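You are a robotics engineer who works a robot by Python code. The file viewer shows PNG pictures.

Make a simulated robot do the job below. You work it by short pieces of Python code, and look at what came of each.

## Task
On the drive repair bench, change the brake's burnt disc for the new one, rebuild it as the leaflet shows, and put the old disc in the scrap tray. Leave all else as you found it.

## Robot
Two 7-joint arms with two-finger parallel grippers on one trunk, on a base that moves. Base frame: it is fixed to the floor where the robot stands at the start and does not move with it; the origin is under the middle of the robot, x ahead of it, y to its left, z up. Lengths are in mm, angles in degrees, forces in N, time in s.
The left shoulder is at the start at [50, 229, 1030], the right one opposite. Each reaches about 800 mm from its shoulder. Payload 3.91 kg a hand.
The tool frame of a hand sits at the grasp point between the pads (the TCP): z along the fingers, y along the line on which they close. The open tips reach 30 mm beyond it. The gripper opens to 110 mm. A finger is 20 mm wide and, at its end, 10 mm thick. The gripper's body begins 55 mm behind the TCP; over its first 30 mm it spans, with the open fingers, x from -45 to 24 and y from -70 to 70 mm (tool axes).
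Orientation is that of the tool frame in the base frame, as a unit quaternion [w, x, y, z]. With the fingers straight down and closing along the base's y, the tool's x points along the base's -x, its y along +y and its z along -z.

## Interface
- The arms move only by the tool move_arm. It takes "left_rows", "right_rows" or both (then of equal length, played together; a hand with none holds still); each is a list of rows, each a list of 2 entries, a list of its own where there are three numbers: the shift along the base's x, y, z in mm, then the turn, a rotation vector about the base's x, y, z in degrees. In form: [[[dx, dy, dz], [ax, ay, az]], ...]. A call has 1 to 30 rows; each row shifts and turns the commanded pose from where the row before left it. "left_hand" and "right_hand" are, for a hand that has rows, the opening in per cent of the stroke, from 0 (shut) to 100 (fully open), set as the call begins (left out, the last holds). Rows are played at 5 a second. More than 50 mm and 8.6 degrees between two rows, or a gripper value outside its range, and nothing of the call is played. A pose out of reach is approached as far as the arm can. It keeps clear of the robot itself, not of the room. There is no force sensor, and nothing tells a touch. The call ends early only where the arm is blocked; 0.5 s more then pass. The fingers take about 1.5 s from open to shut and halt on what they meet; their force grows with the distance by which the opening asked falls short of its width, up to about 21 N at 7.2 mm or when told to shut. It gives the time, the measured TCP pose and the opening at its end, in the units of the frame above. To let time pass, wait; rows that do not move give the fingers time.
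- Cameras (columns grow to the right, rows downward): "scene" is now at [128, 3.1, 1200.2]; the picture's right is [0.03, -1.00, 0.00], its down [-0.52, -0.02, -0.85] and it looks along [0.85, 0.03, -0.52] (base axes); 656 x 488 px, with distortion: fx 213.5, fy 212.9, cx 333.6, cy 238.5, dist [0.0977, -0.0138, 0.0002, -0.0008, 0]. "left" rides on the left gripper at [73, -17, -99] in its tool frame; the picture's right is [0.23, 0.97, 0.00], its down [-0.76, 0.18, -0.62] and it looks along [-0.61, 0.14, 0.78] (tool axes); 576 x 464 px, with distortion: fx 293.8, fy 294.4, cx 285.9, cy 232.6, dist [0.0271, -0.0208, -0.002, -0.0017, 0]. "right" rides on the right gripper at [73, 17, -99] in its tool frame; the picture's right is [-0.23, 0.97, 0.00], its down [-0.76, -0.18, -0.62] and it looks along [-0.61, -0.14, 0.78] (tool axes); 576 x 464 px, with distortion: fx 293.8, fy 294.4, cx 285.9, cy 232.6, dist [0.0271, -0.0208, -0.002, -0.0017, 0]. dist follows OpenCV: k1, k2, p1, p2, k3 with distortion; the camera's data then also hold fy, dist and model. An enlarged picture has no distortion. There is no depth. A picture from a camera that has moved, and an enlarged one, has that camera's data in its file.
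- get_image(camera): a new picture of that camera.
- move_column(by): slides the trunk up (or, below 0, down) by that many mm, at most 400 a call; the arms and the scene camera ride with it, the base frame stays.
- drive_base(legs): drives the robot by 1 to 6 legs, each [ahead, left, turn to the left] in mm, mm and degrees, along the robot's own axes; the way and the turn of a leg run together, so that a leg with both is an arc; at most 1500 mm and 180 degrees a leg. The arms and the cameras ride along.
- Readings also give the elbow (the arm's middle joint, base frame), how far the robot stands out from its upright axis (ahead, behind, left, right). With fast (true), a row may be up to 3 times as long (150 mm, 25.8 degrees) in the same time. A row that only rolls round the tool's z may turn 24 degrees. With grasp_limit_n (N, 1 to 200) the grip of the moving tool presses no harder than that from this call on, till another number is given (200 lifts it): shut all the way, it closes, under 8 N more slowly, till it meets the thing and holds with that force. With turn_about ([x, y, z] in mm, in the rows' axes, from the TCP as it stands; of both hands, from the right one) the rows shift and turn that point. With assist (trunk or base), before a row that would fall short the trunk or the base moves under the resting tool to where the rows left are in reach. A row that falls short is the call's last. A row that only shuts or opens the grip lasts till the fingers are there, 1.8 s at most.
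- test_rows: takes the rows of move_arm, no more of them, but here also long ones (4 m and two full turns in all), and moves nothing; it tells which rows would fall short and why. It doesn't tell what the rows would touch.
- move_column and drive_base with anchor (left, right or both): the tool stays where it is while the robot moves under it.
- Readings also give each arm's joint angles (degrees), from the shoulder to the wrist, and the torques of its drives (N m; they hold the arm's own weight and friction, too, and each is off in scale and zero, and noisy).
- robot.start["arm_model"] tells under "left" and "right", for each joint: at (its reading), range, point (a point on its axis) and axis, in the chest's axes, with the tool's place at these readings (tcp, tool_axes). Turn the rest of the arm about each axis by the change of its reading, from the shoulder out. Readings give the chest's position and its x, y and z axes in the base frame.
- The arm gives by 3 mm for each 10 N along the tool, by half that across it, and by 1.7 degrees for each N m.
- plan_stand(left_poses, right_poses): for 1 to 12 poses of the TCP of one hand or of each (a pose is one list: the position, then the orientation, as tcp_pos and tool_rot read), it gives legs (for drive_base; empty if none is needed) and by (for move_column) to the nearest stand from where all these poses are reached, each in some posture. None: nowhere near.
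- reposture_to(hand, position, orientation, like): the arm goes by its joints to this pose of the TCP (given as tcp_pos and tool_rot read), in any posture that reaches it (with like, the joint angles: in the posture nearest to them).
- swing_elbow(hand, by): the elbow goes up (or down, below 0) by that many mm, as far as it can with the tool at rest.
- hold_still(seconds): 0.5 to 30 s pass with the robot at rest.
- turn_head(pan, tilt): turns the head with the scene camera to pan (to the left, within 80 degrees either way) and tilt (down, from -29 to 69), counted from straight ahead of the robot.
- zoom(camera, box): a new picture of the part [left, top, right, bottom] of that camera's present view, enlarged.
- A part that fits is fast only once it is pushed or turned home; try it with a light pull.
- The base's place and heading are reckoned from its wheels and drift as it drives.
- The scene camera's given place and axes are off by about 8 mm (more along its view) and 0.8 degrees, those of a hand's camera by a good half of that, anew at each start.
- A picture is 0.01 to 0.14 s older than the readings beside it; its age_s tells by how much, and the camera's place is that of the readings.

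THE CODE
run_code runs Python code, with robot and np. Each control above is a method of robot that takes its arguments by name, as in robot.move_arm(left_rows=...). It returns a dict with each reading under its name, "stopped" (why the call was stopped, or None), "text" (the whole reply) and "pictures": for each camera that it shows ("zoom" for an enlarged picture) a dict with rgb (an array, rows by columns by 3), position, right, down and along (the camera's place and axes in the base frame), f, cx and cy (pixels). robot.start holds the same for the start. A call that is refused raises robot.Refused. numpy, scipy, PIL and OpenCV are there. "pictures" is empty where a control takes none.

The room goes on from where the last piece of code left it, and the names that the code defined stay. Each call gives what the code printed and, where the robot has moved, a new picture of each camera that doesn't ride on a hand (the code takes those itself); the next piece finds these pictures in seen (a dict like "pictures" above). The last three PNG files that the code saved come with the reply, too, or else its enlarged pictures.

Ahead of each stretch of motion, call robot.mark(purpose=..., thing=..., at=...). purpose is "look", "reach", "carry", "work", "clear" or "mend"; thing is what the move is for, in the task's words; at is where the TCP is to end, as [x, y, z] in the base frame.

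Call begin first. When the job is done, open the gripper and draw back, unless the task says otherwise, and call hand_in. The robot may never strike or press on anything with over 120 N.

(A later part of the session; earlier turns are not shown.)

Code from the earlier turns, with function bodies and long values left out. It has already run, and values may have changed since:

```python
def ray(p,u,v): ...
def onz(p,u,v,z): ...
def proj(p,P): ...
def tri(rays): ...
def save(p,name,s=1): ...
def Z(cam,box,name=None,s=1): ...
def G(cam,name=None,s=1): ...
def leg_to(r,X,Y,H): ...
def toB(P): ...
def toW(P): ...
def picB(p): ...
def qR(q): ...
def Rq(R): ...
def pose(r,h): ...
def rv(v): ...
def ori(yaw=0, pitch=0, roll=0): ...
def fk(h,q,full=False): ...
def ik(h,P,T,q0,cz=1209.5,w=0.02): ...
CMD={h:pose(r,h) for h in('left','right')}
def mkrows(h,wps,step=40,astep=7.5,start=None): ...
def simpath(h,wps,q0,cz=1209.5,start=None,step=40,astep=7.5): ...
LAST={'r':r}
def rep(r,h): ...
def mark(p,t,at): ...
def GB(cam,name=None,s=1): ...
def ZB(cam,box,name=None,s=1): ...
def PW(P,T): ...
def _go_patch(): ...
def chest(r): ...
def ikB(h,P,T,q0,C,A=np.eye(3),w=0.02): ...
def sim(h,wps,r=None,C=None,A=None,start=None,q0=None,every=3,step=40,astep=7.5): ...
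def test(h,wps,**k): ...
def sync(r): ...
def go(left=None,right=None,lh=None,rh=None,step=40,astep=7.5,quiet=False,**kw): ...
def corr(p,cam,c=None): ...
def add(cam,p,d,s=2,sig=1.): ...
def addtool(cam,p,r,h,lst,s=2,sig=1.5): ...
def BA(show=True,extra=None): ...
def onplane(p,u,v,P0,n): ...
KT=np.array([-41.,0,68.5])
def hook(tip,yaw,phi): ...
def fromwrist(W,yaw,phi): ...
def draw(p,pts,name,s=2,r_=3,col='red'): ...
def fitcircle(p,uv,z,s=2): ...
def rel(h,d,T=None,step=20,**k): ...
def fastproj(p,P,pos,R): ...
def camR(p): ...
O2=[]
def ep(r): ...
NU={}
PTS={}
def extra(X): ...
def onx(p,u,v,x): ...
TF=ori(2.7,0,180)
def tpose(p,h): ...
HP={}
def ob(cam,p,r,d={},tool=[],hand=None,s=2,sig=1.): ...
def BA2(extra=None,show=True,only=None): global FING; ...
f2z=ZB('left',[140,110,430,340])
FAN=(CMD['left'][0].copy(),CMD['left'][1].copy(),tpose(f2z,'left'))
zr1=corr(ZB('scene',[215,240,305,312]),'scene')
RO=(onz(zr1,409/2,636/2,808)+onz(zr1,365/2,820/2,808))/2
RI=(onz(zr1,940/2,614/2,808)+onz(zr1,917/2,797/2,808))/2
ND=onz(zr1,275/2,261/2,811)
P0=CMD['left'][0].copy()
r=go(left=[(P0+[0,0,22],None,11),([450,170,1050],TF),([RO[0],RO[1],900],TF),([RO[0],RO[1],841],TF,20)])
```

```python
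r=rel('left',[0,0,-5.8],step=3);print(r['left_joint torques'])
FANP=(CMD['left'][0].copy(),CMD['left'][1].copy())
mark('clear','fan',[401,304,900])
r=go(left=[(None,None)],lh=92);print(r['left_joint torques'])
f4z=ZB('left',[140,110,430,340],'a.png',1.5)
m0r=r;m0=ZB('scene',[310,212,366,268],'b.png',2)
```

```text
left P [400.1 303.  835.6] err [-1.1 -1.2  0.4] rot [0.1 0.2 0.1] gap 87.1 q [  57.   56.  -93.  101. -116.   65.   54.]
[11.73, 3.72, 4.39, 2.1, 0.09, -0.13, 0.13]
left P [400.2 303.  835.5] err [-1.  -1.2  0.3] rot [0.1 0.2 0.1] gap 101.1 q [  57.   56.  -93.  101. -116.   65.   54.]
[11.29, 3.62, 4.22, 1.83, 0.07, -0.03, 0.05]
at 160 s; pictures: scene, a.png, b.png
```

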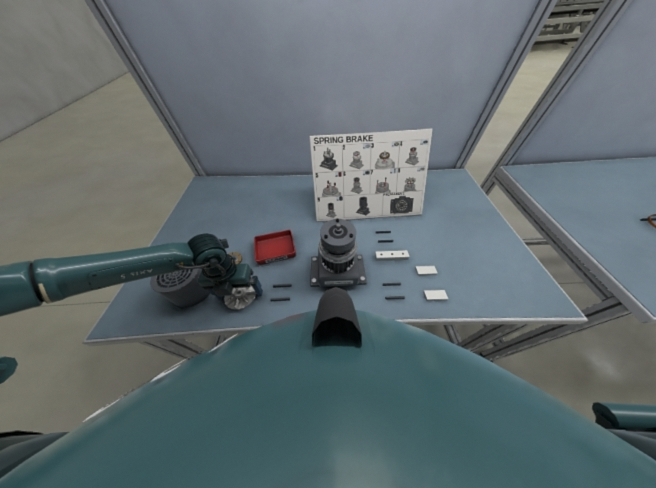

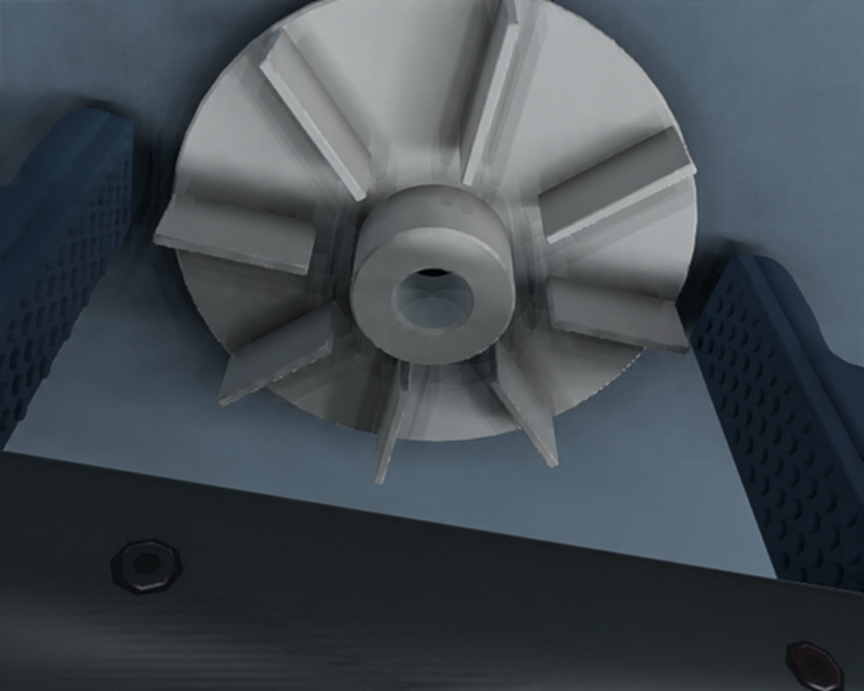

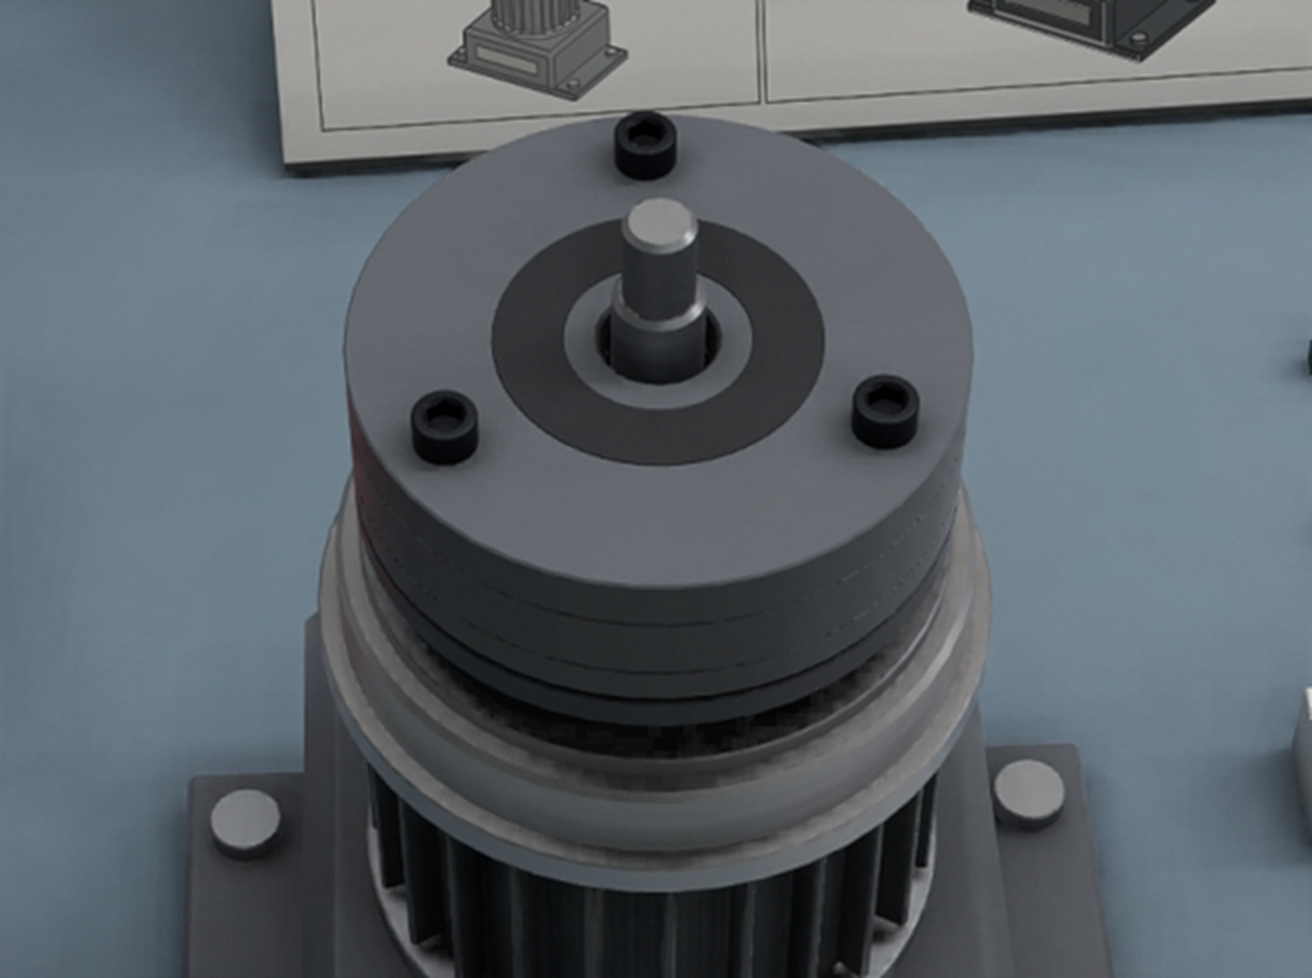

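```python
cs=corr(m0,'scene');AX=np.array([482.8,15.1])
print('shaft top',onx(cs,660/2,223/2,AX[0]),'magnet top',onx(cs,659/2,337/2,AX[0]))
zmag=onx(cs,659/2,337/2,AX[0])[2]
print('mag',fitcircle(cs,[(345,350),(973,350),(660,586),(500,545),(820,545),(420,200),(880,188)],zmag))
for nm,uv in dict(S0=(645,133),S1=(444,414),S2=(886,399)).items():
    p=onz(cs,uv[0]/2,uv[1]/2,zmag+6);print(nm,p,np.linalg.norm(p[:2]-AX).round(1),np.degrees(np.arctan2(*(p[:2]-AX)[::-1])).round(1))
for nm,(v,R) in dict(magbot=(697,46),armtop=(704,45),armbot=(724,45),plate=(762,45),shield=(790,50)).items(): print(nm,onx(cs,660/2,v/2,AX[0]-R))
def Rz(a): return rv([0,0,a])
def THO(psi):
    z=np.array([np.cos(np.radians(psi)),np.sin(np.radians(psi)),0]);y=np.array([0,0,1.]);return np.stack([np.cross(y,z),y,z],1)
print(CMD['right'][0],LAST['r']['right_joint angles'])
for psi in(45,60,75):
    w=[([330,-560,1150],ori(-20,65,180)),([400,-260,1100],ori(25,75,150)),([400,-60,1090],THO(psi))]
    print(psi);sim('right',w,every=5);test('right',w)
```

```text
shaft top [ 482.8   14.8 1020.9] magnet top [482.8  14.7 996.2]
mag (array([482.9,  14.7, 996.2]), np.float64(46.14680642903263), np.float64(0.5022901082060598))
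S0 [ 519.3   16.4 1002.2] 36.6 2.0
S1 [ 462.8   46.  1002.2] 36.8 122.9
S2 [ 465.4  -17.8 1002.2] 37.2 -117.9
magbot [436.8  14.8 968.7]
armtop [437.8  14.8 965.5]
armbot [437.8  14.7 960.5]
plate [437.8  14.6 950.7]
shield [432.8  14.6 950.5]
[ 118.1 -779.6 1211.7] [86.5, 141.0, -85.2, 102.6, -133.6, 40.8, 53.6]
45
0 [ 145. -752. 1204.] [  87.  142.  -87.  108. -133.   38.   52.] e 0.0 elb [-169. -413. 1280.] wr [  68. -598. 1284.]
5 [ 277. -615. 1165.] [  86.  138.  -93.  123. -132.   26.   46.] e 0.0 elb [-152. -430. 1279.] wr [ 132. -523. 1246.]
10 [ 353. -460. 1133.] [  95.  130. -109.  135. -147.   15.   38.] e 0.0 elb [-122. -455. 1244.] wr [ 175. -443. 1196.]
15 [ 392. -293. 1106.] [ 116.  117. -138.  140. -164.   13.   23.] e 0.0 elb [ -47. -488. 1196.] wr [ 220. -356. 1155.]
20 [ 400. -171. 1096.] [ 123.  101. -147.  142. -164.    8.   -3.] e 49.6 elb [  32. -512. 1227.] wr [ 247. -312. 1166.]
25 [ 400.  -60. 1090.] [  -3.   44.  -30.  135. -164.   14.  -71.] e 0.0 elb [  66. -413. 1035.] wr [ 266. -194. 1090.]
right hand would fall short: row 3 (row 3: joint 3, 5 at its end (1 is at the shoulder); short by 201.0 mm and 67.0 degrees; another posture of the arm reaches the last pose; with assist the robot looks for a place from which the rows are in reach)
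60
0 [ 145. -752. 1204.] [  87.  142.  -87.  108. -133.   38.   52.] e 0.0 elb [-169. -413. 1280.] wr [  68. -598. 1284.]
5 [ 277. -615. 1165.] [  86.  138.  -93.  123. -132.   26.   46.] e 0.0 elb [-152. -430. 1279.] wr [ 132. -523. 1246.]
10 [ 353. -460. 1133.] [  95.  130. -109.  135. -147.   15.   38.] e 0.0 elb [-122. -455. 1244.] wr [ 175. -443. 1196.]
15 [ 392. -293. 1106.] [ 116.  117. -138.  140. -164.   13.   23.] e 0.0 elb [ -47. -488. 1196.] wr [ 220. -356. 1155.]
20 [ 400. -180. 1096.] [ 121.  101. -147.  139. -164.    1.   -2.] e 40.6 elb [  30. -512. 1227.] wr [ 253. -325. 1154.]
25 [ 400.  -80. 1091.] [  98.   59. -143.  130.  -85.  -42. -112.] e 0.0 elb [ 232. -466. 1275.] wr [ 294. -238. 1090.]
26 [ 400.  -60. 1090.] [  98.   55. -142.  129.  -86.  -42. -115.] e 0.0 elb [ 250. -453. 1278.] wr [ 305. -225. 1090.]
right hand would fall short: row 3 (row 3: joint 3, 5 at its end (1 is at the shoulder); short by 201.0 mm and 74.0 degrees; another posture of the arm reaches the last pose; with assist the robot looks for a place from which the rows are in reach)
75
0 [ 145. -752. 1204.] [  87.  142.  -87.  108. -133.   38.   52.] e 0.0 elb [-169. -413. 1280.] wr [  68. -598. 1284.]
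5 [ 277. -615. 1165.] [  86.  138.  -93.  123. -132.   26.   46.] e 0.0 elb [-152. -430. 1279.] wr [ 132. -523. 1246.]
10 [ 353. -460. 1133.] [  95.  130. -109.  135. -147.   15.   38.] e 0.0 elb [-122. -455. 1244.] wr [ 175. -443. 1196.]
15 [ 392. -293. 1106.] [ 116.  117. -138.  140. -164.   13.   23.] e 0.0 elb [ -47. -488. 1196.] wr [ 220. -356. 1155.]
20 [ 400. -193. 1097.] [ 107.   89. -147.  135.  -88.  -26.  -77.] e 0.0 elb [  84. -516. 1256.] wr [ 254. -314. 1111.]
25 [ 400. -110. 1092.] [ 101.   66. -144.  126. -107.  -39.  -81.] e 0.0 elb [ 201. -484. 1277.] wr [ 309. -277. 1088.]
28 [ 400.  -60. 1090.] [ 101.   54. -142.  120. -116.  -41.  -84.] e 0.0 elb [ 256. -448. 1289.] wr [ 351. -244. 1090.]
right hand would fall short: row 3 (row 3: joint 3, 5 at its end (1 is at the shoulder); short by 201.0 mm and 82.0 degrees; another posture of the arm reaches the last pose; with assist the robot looks for a place from which the rows are in reach)
at 160 s; pictures: scene
```

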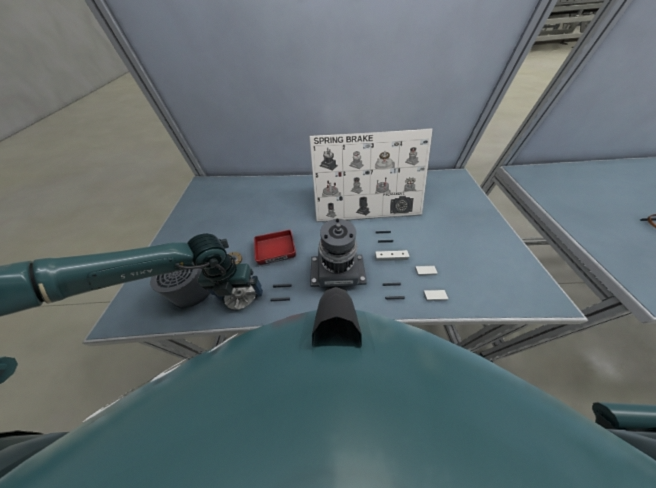

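```python
def jpath(h,q0,q1,n=8,r=None,P1=None,T1=None):
    C,A=chest(r or LAST['r']);q0=np.array(q0,float);q1=np.array(q1,float);out=[]
    Pa,Ta=fk(h,q0);dP0=CMD[h][0]-(A@Pa+C)
    for t in np.linspace(0,1,n+1)[1:]:
        P,T=fk(h,q0+(q1-q0)*t);out.append((A@P+C+dP0*(1-t),A@T))
    if P1 is not None: out[-1]=(np.array(P1,float),T1)
    return out
C,A=chest(LAST['r']);qr=LAST['r']['right_joint angles']
for psi,Pp in[(75,[420,-50,1100]),(90,[430,-40,1100]),(100,[430,-40,1110])]:
    q,e=ikB('right',Pp,THO(psi),[70,50,-90,110,30,60,120],C,A);print(psi,q.round(),round(e,1),(A@fk('right',q,True)[2][3]+C).round())
    w=jpath('right',qr,q,8,P1=Pp,T1=THO(psi));print([p.round().tolist() for p,_ in w]);test('right',w)
```

```text
75 [  71.   61. -101.  117.   31.   24.  124.] 0.0 [ 218. -469. 1209.]
[[241.0, -716.0, 1162.0], [336.0, -622.0, 1123.0], [401.0, -512.0, 1097.0], [437.0, -399.0, 1086.0], [451.0, -294.0, 1086.0], [450.0, -202.0, 1091.0], [439.0, -121.0, 1098.0], [420.0, -50.0, 1100.0]]
every row is in reach
90 [  81.   53. -110.  105.   18.   42.  141.] 0.0 [ 261. -442. 1230.]
[[236.0, -724.0, 1153.0], [333.0, -637.0, 1106.0], [401.0, -530.0, 1076.0], [442.0, -415.0, 1061.0], [458.0, -304.0, 1060.0], [456.0, -204.0, 1070.0], [446.0, -116.0, 1085.0], [430.0, -40.0, 1100.0]]
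every row is in reach
100 [  85.   49. -112.   98.   13.   53.  148.] 0.0 [ 279. -427. 1239.]
[[233.0, -729.0, 1150.0], [330.0, -645.0, 1101.0], [400.0, -540.0, 1068.0], [442.0, -425.0, 1052.0], [458.0, -312.0, 1053.0], [457.0, -209.0, 1066.0], [446.0, -119.0, 1087.0], [430.0, -40.0, 1110.0]]
every row is in reach
at 160 s; pictures: scene
```

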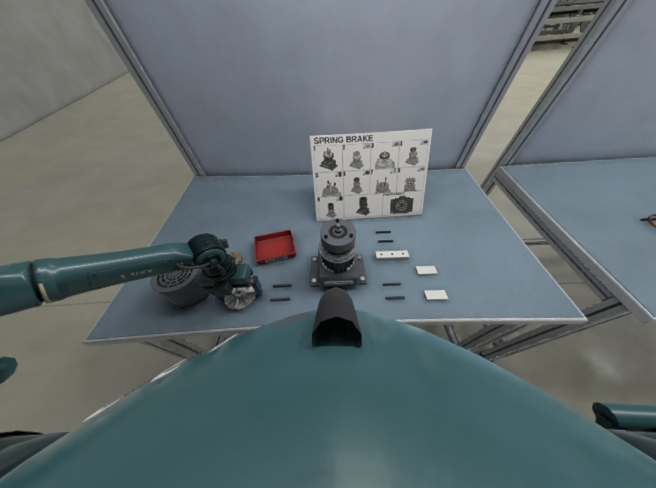

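```python
PH=np.array([415,-45,1070.]);TH=THO(90)
q,e=ikB('right',PH,TH,[80,53,-110,105,18,42,141],C,A);print(q.round(),e)
wr=jpath('right',qr,q,8,P1=PH,T1=TH);print([p.round().tolist() for p,_ in wr])
def TL_(az): return ori(az,0,180)   # vertical hand, camera side toward azimuth az
P0=CMD['left'][0].copy()
dL=np.array([-0.70,0,0.714]);tipW=PH+TH@KT;print(tipW)
Pg=tipW-TH@dL*22
wl=[(P0+[0,0,70],None),([430,200,1060],TL_(-50)),([Pg[0],Pg[1]+25,1128],TL_(-134.5))]
test('right',wr);test('left',wl);sim('left',wl,every=6)
print(len(mkrows('right',wr)[0]),len(mkrows('left',wl)[0]))
```

```text
[  76.   54. -110.  105.   18.   42.  137.] 0.0012865456633787684
[[234.0, -725.0, 1151.0], [328.0, -638.0, 1101.0], [393.0, -532.0, 1065.0], [431.0, -418.0, 1045.0], [445.0, -308.0, 1039.0], [442.0, -208.0, 1045.0], [431.0, -121.0, 1057.0], [415.0, -45.0, 1070.0]]
[ 456.    23.5 1070. ]
every row is in reach
every row is in reach
0 [401. 304. 870.] [  60.   59.  -92.  105. -113.   68.   54.] e 0.0 elb [ 214.  508. 1178.] wr [ 401.  304. 1060.]
6 [ 419.  239. 1002.] [  75.   53.  -87.  114. -101.   86.   30.] e 0.0 elb [ 255.  490. 1217.] wr [ 419.  239. 1192.]
12 [ 433.  158. 1077.] [ 84.  39. -83. 110. -93.  94.  -1.] e 0.0 elb [ 313.  433. 1245.] wr [ 433.  158. 1267.]
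18 [ 438.   75. 1111.] [ 89.  24. -82. 101. -90.  97. -36.] e 0.0 elb [ 352.  360. 1262.] wr [ 438.   75. 1301.]
21 [ 441.   33. 1128.] [ 91.  16. -81.  95. -89.  99. -56.] e 0.0 elb [ 364.  320. 1272.] wr [ 441.   33. 1318.]
32 22
at 160 s; pictures: scene
```

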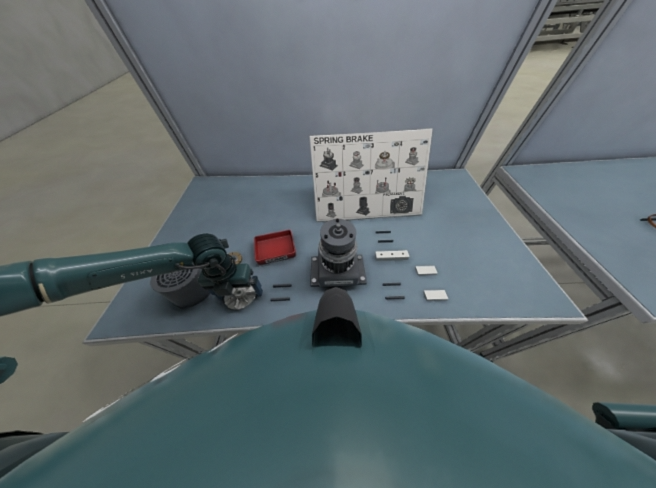

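```python
r=go(left=[(P0+[0,0,35],None)],quiet=True)
mark('reach','hex key',[Pg[0],Pg[1],1095])
wl=[([415,260,980],TL_(-20)),([432,170,1075],TL_(-65)),([Pg[0],Pg[1]+8,1128],TL_(-134.5))]
r=go(left=wl,right=wr,lh=25,step=45,astep=8.3)
e1r=r;e1l=ZB('left',[140,0,430,230],'a.png',2);e1s=ZB('scene',[300,195,390,270],'b.png',2);e1rr=GB('right','c.png',1.5)
```

```text
left P [ 439.2   13.1 1129.1] err [-1.4 -2.7  1.1] rot [-0.2 -0.   0.1] gap 27.3 q [ 91.  13. -82.  93. -88.  98. -54.]
right P [ 412.6  -43.6 1070. ] err [-2.4  1.4  0. ] rot [-0.1  0.4  0.2] gap 5.1 q [  77.   54. -111.  105.   18.   42.  137.]
at 169 s; pictures: scene, a.png, b.png, c.png
```

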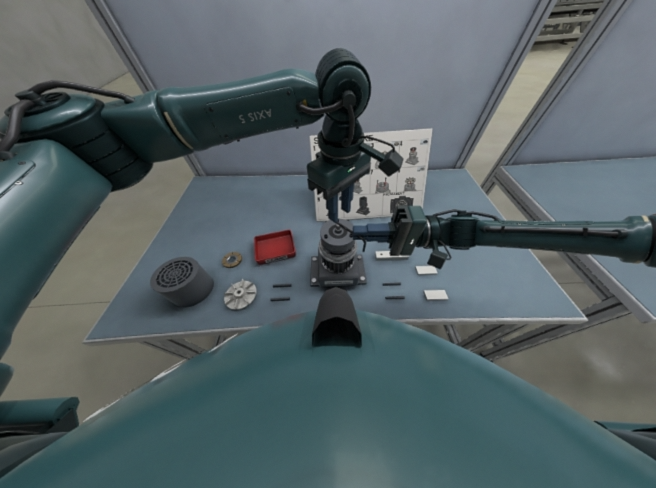

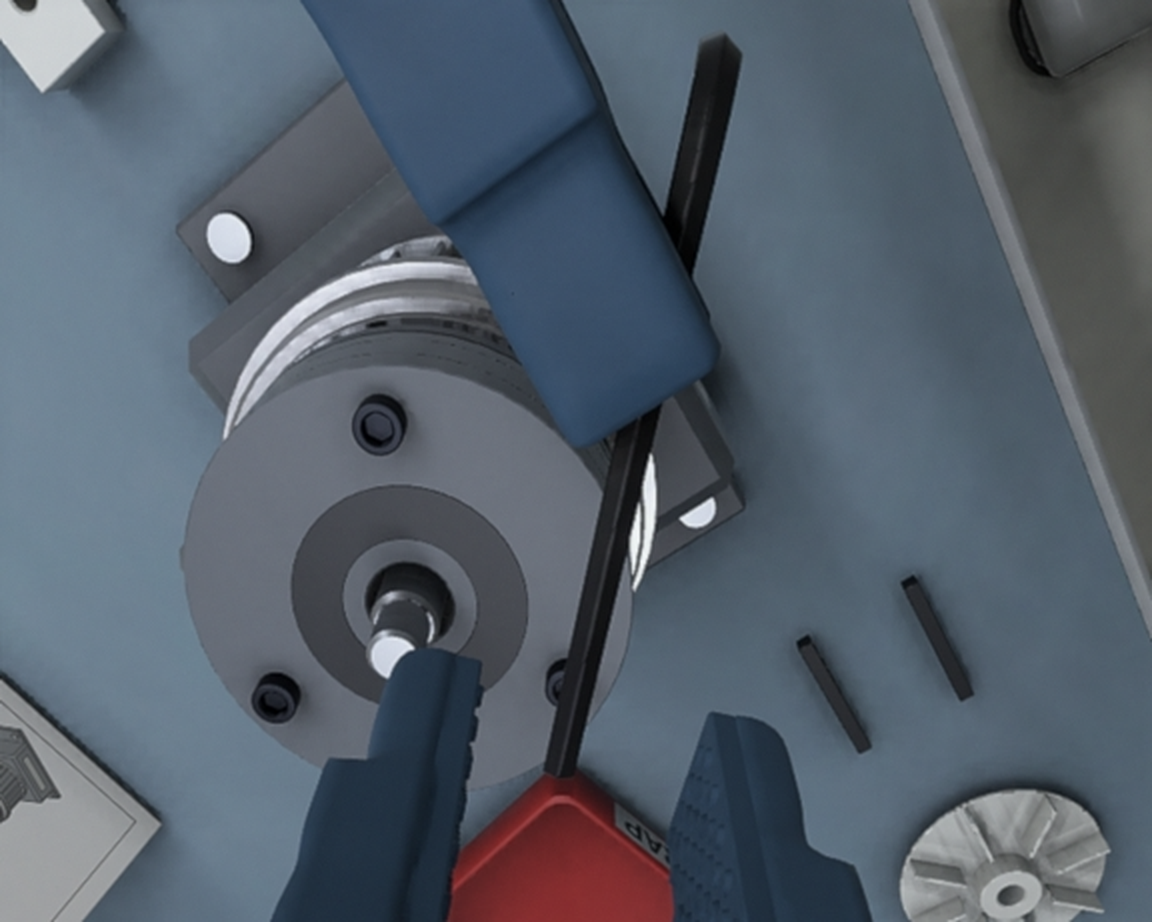

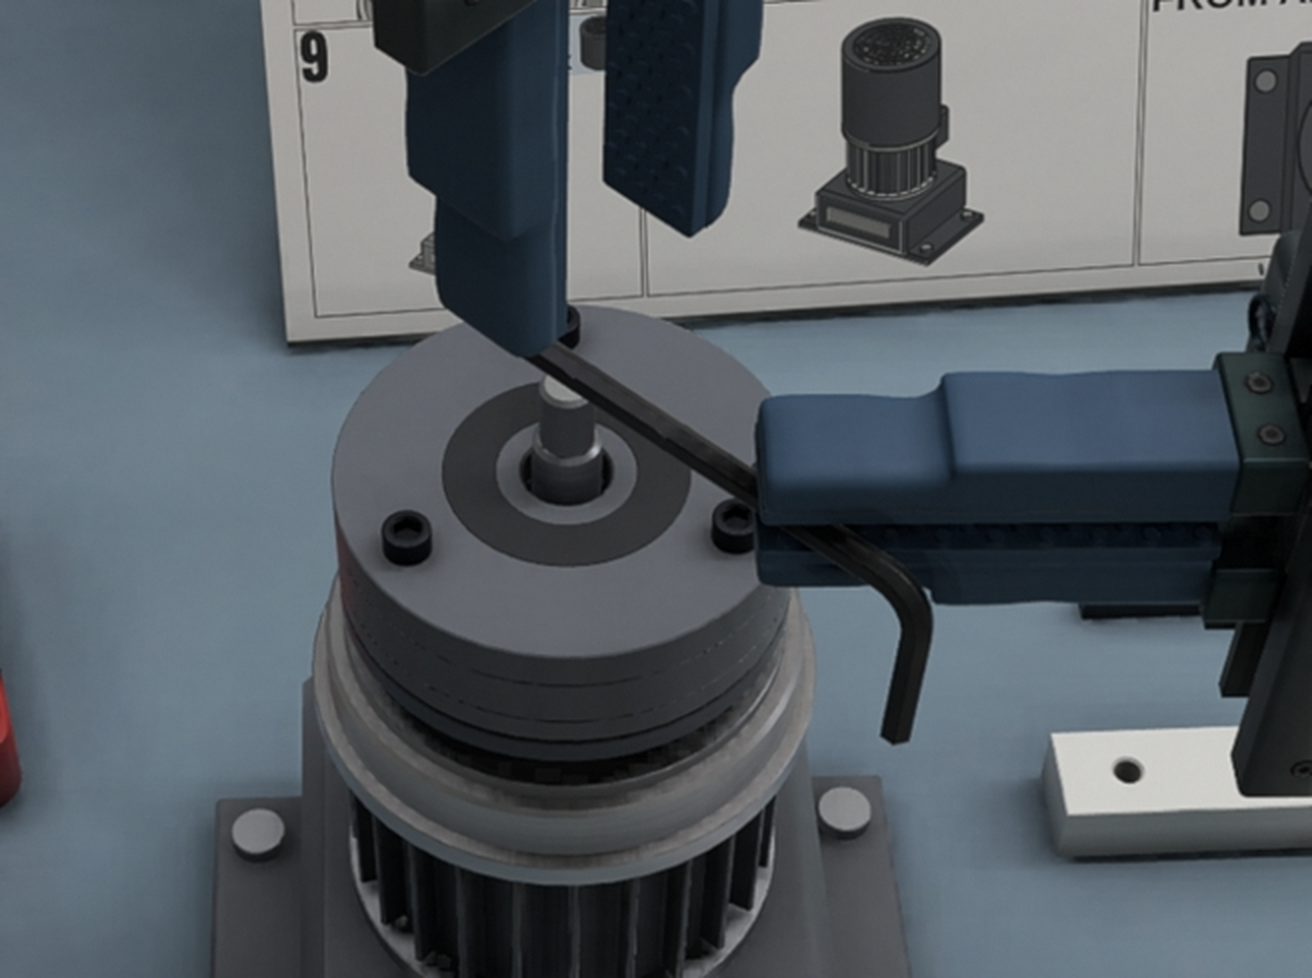

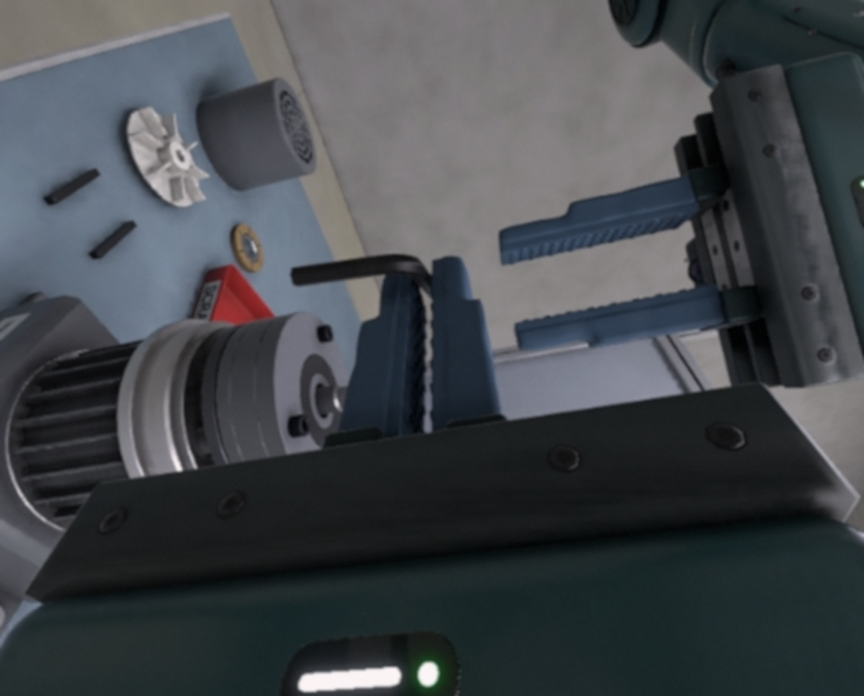

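```python
ob('left',e1l,e1r,dict(S2=(379,427),S0=(275,700),B2=(229,238),ax=(411,603)),[((1,-1),(480,660)),((1,1),(712,713)),((-1,1),(668,850))])
ob('scene',e1s,e1r,dict(S1=(406,526),S2=(736,517),B1=(258,831),B2=(844,810),h1=(1128,770),ax=(567,470)),[((1,-1),(692,237)),((-1,-1),(604,182))],hand='left',sig=1.3)
ob('scene',m0,m0r,dict(S0=(645,133),S1=(444,414),S2=(886,399),ax=(659,337),top=(660,223),B1=(245,819),B2=(1029,791)),sig=1.8)
ob('right',e1rr,e1r,dict(S1=(329,332),S2=(303,425)),s=1.5,sig=1.)
BA2(extra,only=['S0','S1','S2','ax','hub','G','h1','h2','h3'])
def N(p,cam,r):
    q=corr(p,cam);k=(ep(r),cam)
    if k in NU:
        piv=HP[k][0] if k in HP else q['position'];Rn=rv(NU[k][3:]);q['position']=piv+Rn@(q['position']-piv)+NU[k][:3]
        for a in('right','down','along'): q[a]=Rn@q[a]
    q.pop('_R',None);return q
cl=N(e1l,'left',e1r);cs=N(e1s,'scene',e1r)
for z in(1069,1071): print(onz(cl,561/2,772/2,z),onz(cl,603/2,570/2,z),onz(cl,711/2,110/2,z),'|',onz(cs,600/2,385/2,z),onz(cs,720/2,467/2,z),onz(cs,850/2,553/2,z))
print('short tip',tri([ray(cs,895/2,737/2),ray(N(e1rr,'right',e1r),295/1.5,276/1.5)]))
print(tpose(e1l,'left')[0],tpose(e1rr,'right')[0])
```

```text
scene [ -1.64   2.7  -10.22  -0.52  -0.19   0.17]
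left [ 0.28  1.1  -3.92  0.23 -0.18 -0.5 ]
right [ 0.74 -0.68 -4.55 -0.19 -0.28  0.01]
fing [ 9.67  0.98 29.92] rms 0.57
  big scene 139.1 (1, 1, 55.0) [ 0.3 -3.7]
  big left 168.6 (-1, 1, 13.65) [ 0.  -5.1]
S0 [ 519.6   16.3 1002.4]
S1 [ 463.    46.3 1003.1]
S2 [ 465.8  -17.7 1002.5]
ax [483.   14.9 996.8]
hub [ 483.1   15.2 1023.4]
G [ 483.1   15.4 1033.3]
h1 [ 534.6 -133.4  820.2]
h2 [ 535.8 -169.1  821. ]
h3 [ 537.7 -205.2  820.4]
(152.6, 'left') [ 0.57  0.21  0.45 -0.   -0.01 -0.01]
(152.6, 'scene') [-0.16 -0.13 -0.16 -0.02  0.01  0.  ]
(160.3, 'scene') [ 0.06 -0.06  0.02  0.   -0.02 -0.01]
(168.6, 'left') [-0.57 -0.05 -0.4  -0.    0.01 -0.  ]
(168.6, 'right') [ 0.24 -0.17  0.08 -0.   -0.01 -0.01]
(168.6, 'scene') [ 0.05  0.05  0.25 -0.01  0.01 -0.  ]
[ 453.2   29.9 1069. ] [ 430.7    4.5 1069. ] [ 393.1  -35.8 1069. ] | [ 438.3   10.8 1069. ] [ 419.8   -8.6 1069. ] [ 401.3  -28.5 1069. ]
[ 452.6   28.9 1071. ] [ 430.4    3.8 1071. ] [ 393.2  -36.  1071. ] | [ 436.4   10.8 1071. ] [ 418.    -8.4 1071. ] [ 399.6  -28.2 1071. ]
short tip (array([ 387.6,  -37.7, 1038.9]), [np.float64(0.7266489034658408), np.float64(0.7266489034659919)])
[ 440.4   14.1 1129. ] [ 413.9  -43.5 1071. ]
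at 169 s; pictures: none, as the robot has not moved
```

```python
cur=tpose(e1l,'left')[0]+NU[(ep(e1r),'left')][:3]
d=np.array([436.5,11.4,1094.8])-cur;print(d)
r=go(left=[(CMD['left'][0]+d,TL_(-132.5),18)])
r=go(left=[(None,None)],lh=0)
HO=dict(L=(CMD['left'][0].copy(),CMD['left'][1].copy()),R=(CMD['right'][0].copy(),CMD['right'][1].copy()))
e2l=ZB('left',[140,0,430,230]);e2s=ZB('scene',[300,195,390,270]);e2rr=ZB('right',[160,100,400,290])
mark('clear','hex key',[450,-150,1050])
r=go(right=[(None,None)],rh=45)
r=go(right=[(PH+[-12,-35,0],None),([455,-150,1045],THO(90))],rh=100)
e3r=r;e3l=ZB('left',[240,0,420,200],'a.png',2);e3s=ZB('scene',[300,195,390,270],'b.png',2);e3rr=GB('right','c.png',2);rep(r,'left')
```

```text
[ -3.3  -2.7 -33.8]
left P [ 437.1   12.2 1095.4] err [-0.2 -0.9  1.2] rot [-0.2 -0.2 -0.1] gap 27.3 q [ 88.  13. -85.  94. -92.  95. -52.]
left P [ 437.    12.1 1095.4] err [-0.3 -1.   1.2] rot [-0.2 -0.2 -0.1] gap 4.1 q [ 88.  13. -85.  94. -92.  95. -52.]
right P [ 412.9  -43.5 1070. ] err [-2.1  1.5  0. ] rot [-0.2  0.2  0.1] gap 49.0 q [  77.   54. -111.  105.   18.   42.  137.]
right P [ 453.7 -148.5 1047.4] err [-1.3  1.5  2.4] rot [-0.1  0.4  0.1] gap 110.1 q [  77.   58. -113.   88.   13.   63.  141.]
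left P [ 437.    12.2 1095.5] err [-0.3 -0.9  1.3] rot [-0.2 -0.2 -0.1] gap 4.1 q [ 88.  13. -85.  94. -92.  95. -52.]
at 172 s; pictures: scene, a.png, b.png, c.png
```

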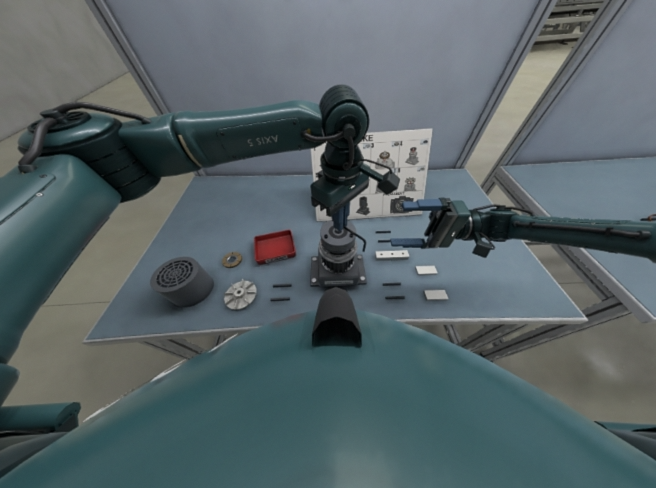

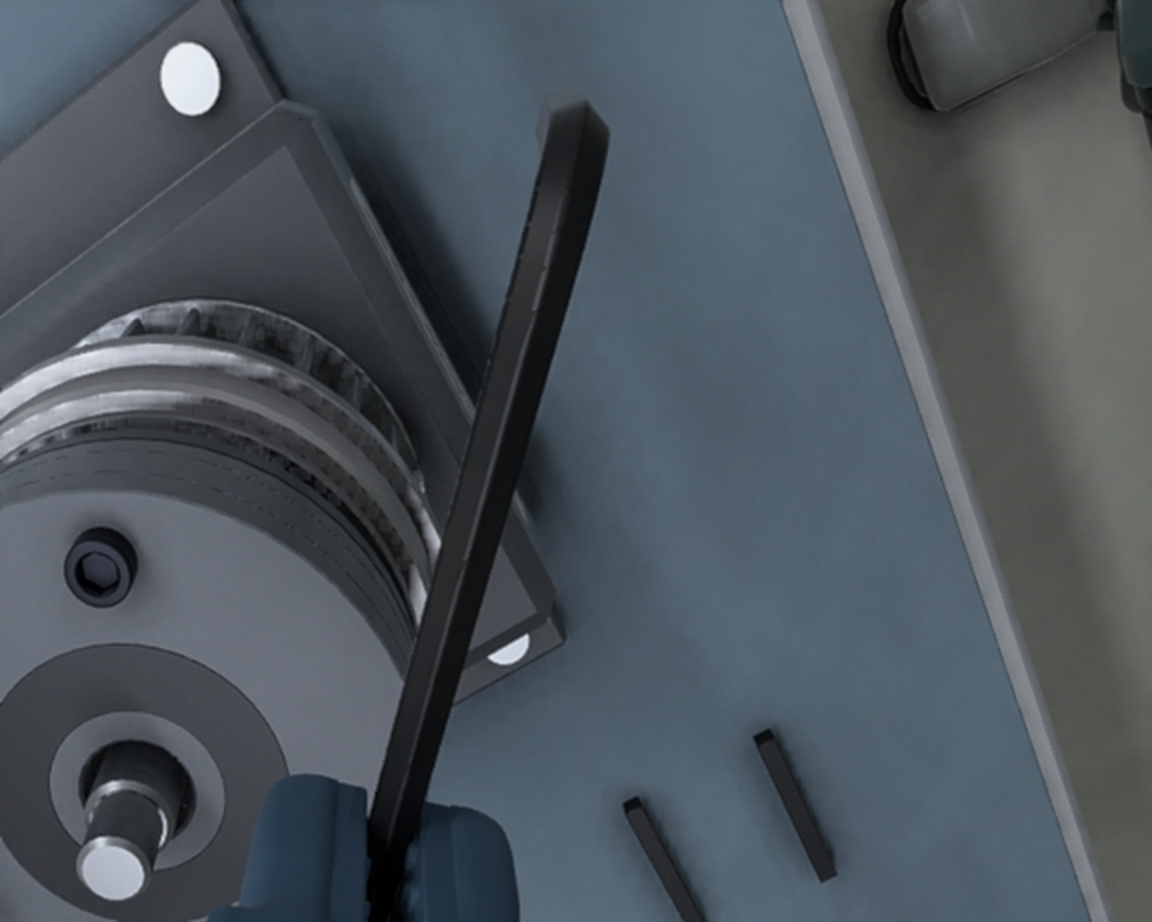

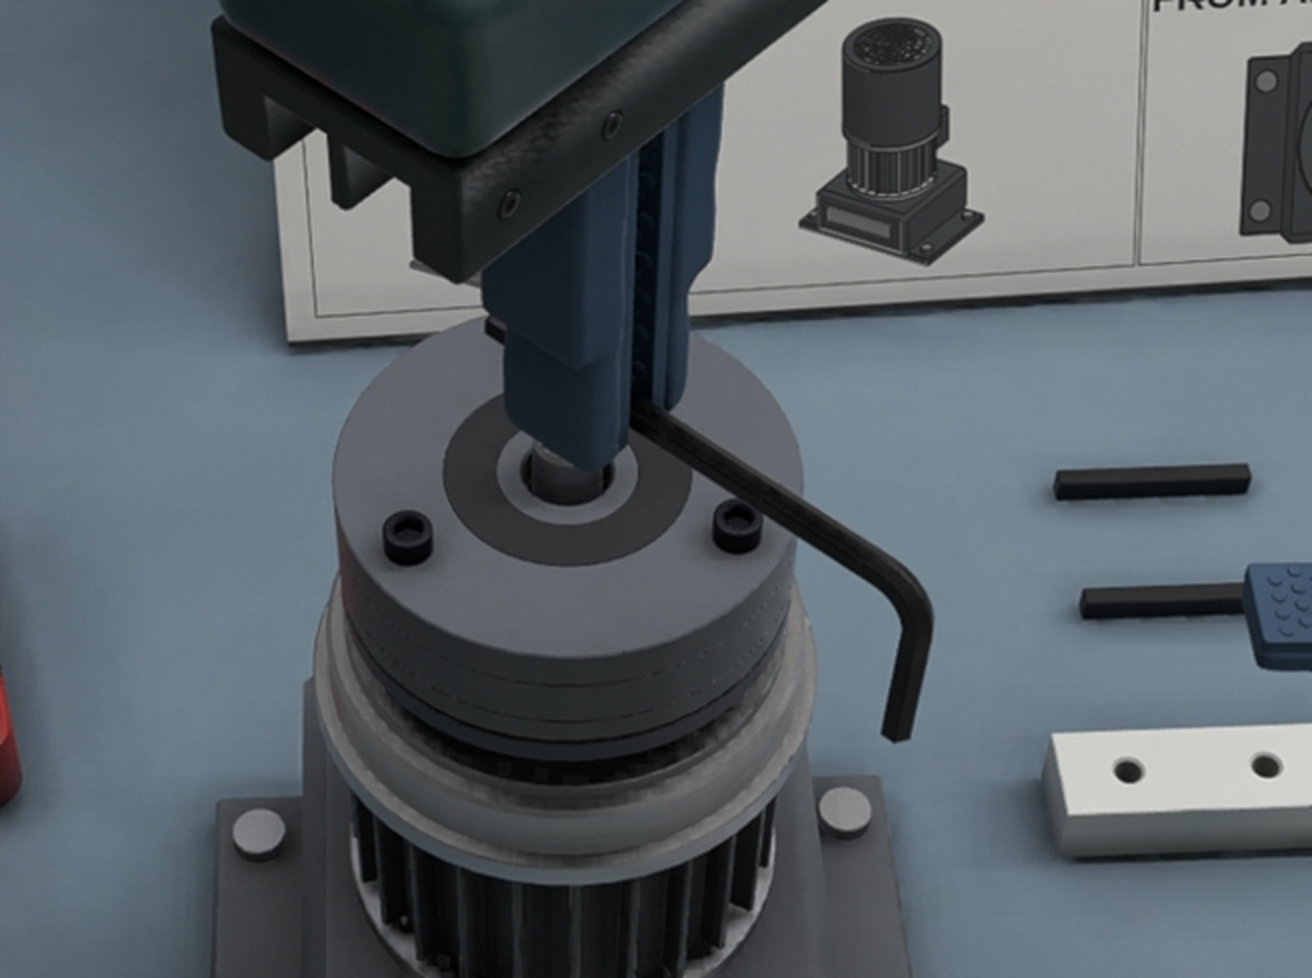

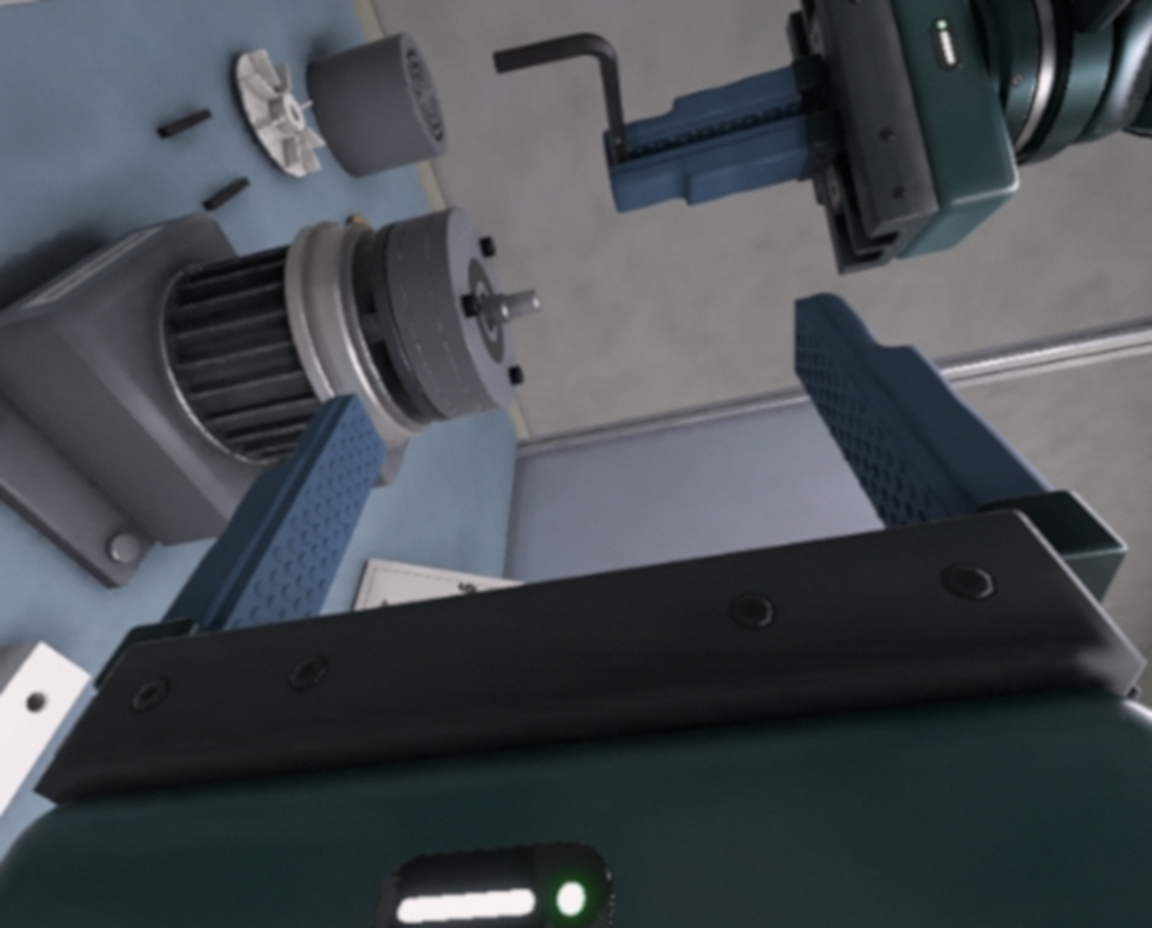

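```python
def gain(p,g=1.,gam=1.):
    q=dict(p);q['rgb']=(np.clip((p['rgb']/255.*g),0,1)**gam*255).astype(np.uint8);return q
e3k=ZB('right',[230,0,330,90]);save(gain(e3k,1.2,.8),'a.png',2)
e3m=ZB('right',[165,95,290,215]);save(gain(e3m,1.3,.7),'b.png',2)
e3h=ZB('scene',[320,214,356,250]);save(gain(e3h,1.5,.6),'c.png',2)
```

```text
at 172 s; pictures: a.png, b.png, c.png
```

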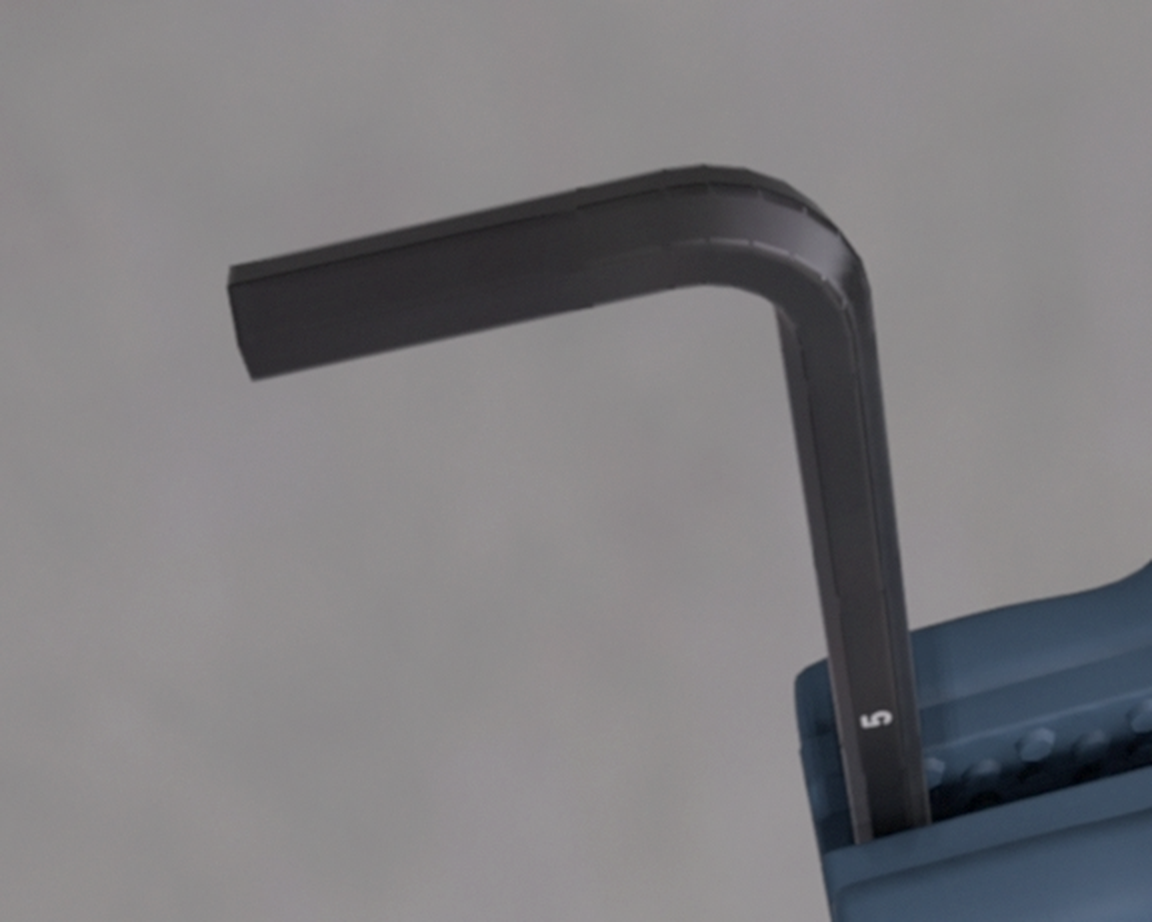

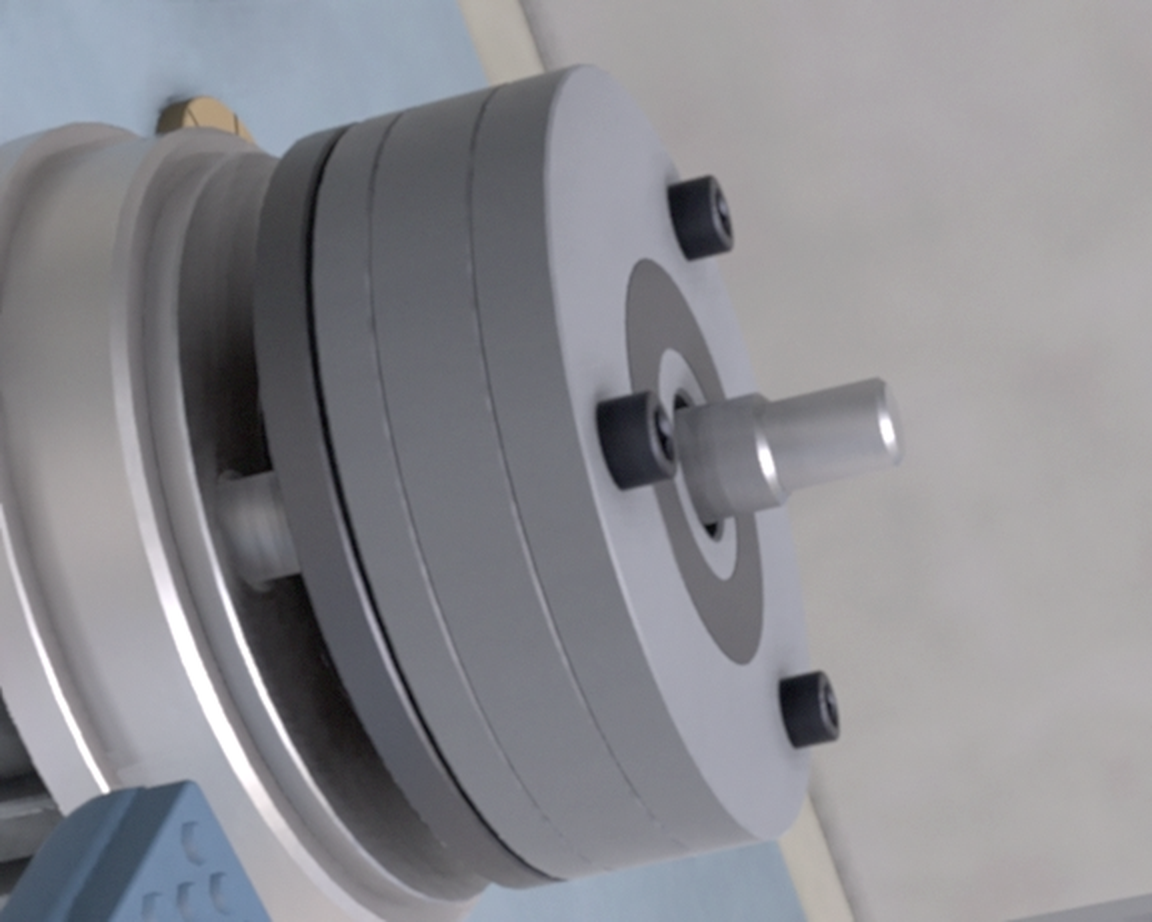

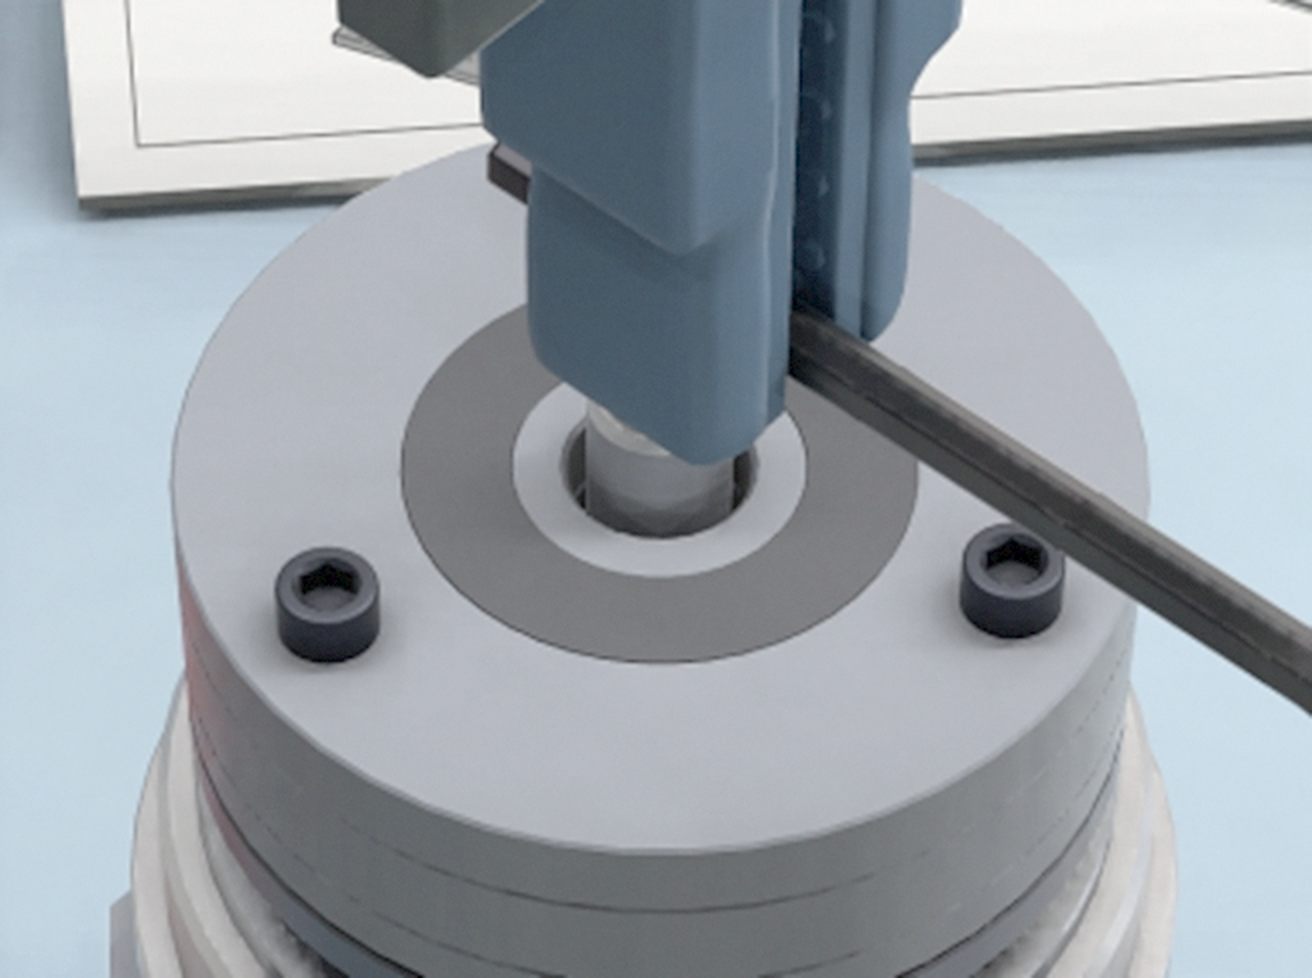

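```python
ob('right',e3m,e3r,dict(S1=(720,213),S2=(661,436),S0=(828,706),top=(890,420),ax=(697,463)),sig=1.5)
ob('scene',e3h,e3r,dict(S1=(327,584),S2=(1012,560),ax=(659,462)),sig=2.5)
ob('left',e3l,e3r,dict(S2=(99,573),top=(113,873),B4=(191,78),ax=(137,790)),sig=1.2)
ob('scene',e3s,e3r,dict(B4=(844,810),h1=(1128,770),h2=(1266,766),B3=(258,831)),sig=1.2)
ob('right',e3rr,e3r,dict(B4=(124,547),h1=(36,702)),sig=.7)
# B1/B2 in the close scene views were the near bolts
for o in O2:
    if o['p'] is e1s and o.get('id') in('B1','B2'): print(o['id'],o['uv'],proj(N(e1s,'scene',e1r),PTS[o['id']]))
print(proj(N(e3l,'left',e3r),PTS['B2'])*2,proj(N(e3rr,'right',e3r),[PTS['B2'],PTS['h1']])*2)
```

```text
B1 [128.8 415.2] [[128.5 415.4]]
B2 [421.8 404.8] [[422.  404.7]]
[[-72.7 296.1]] [[117.7 549. ]
 [ 28.5 706. ]]
at 172 s; pictures: none, as the robot has not moved
```

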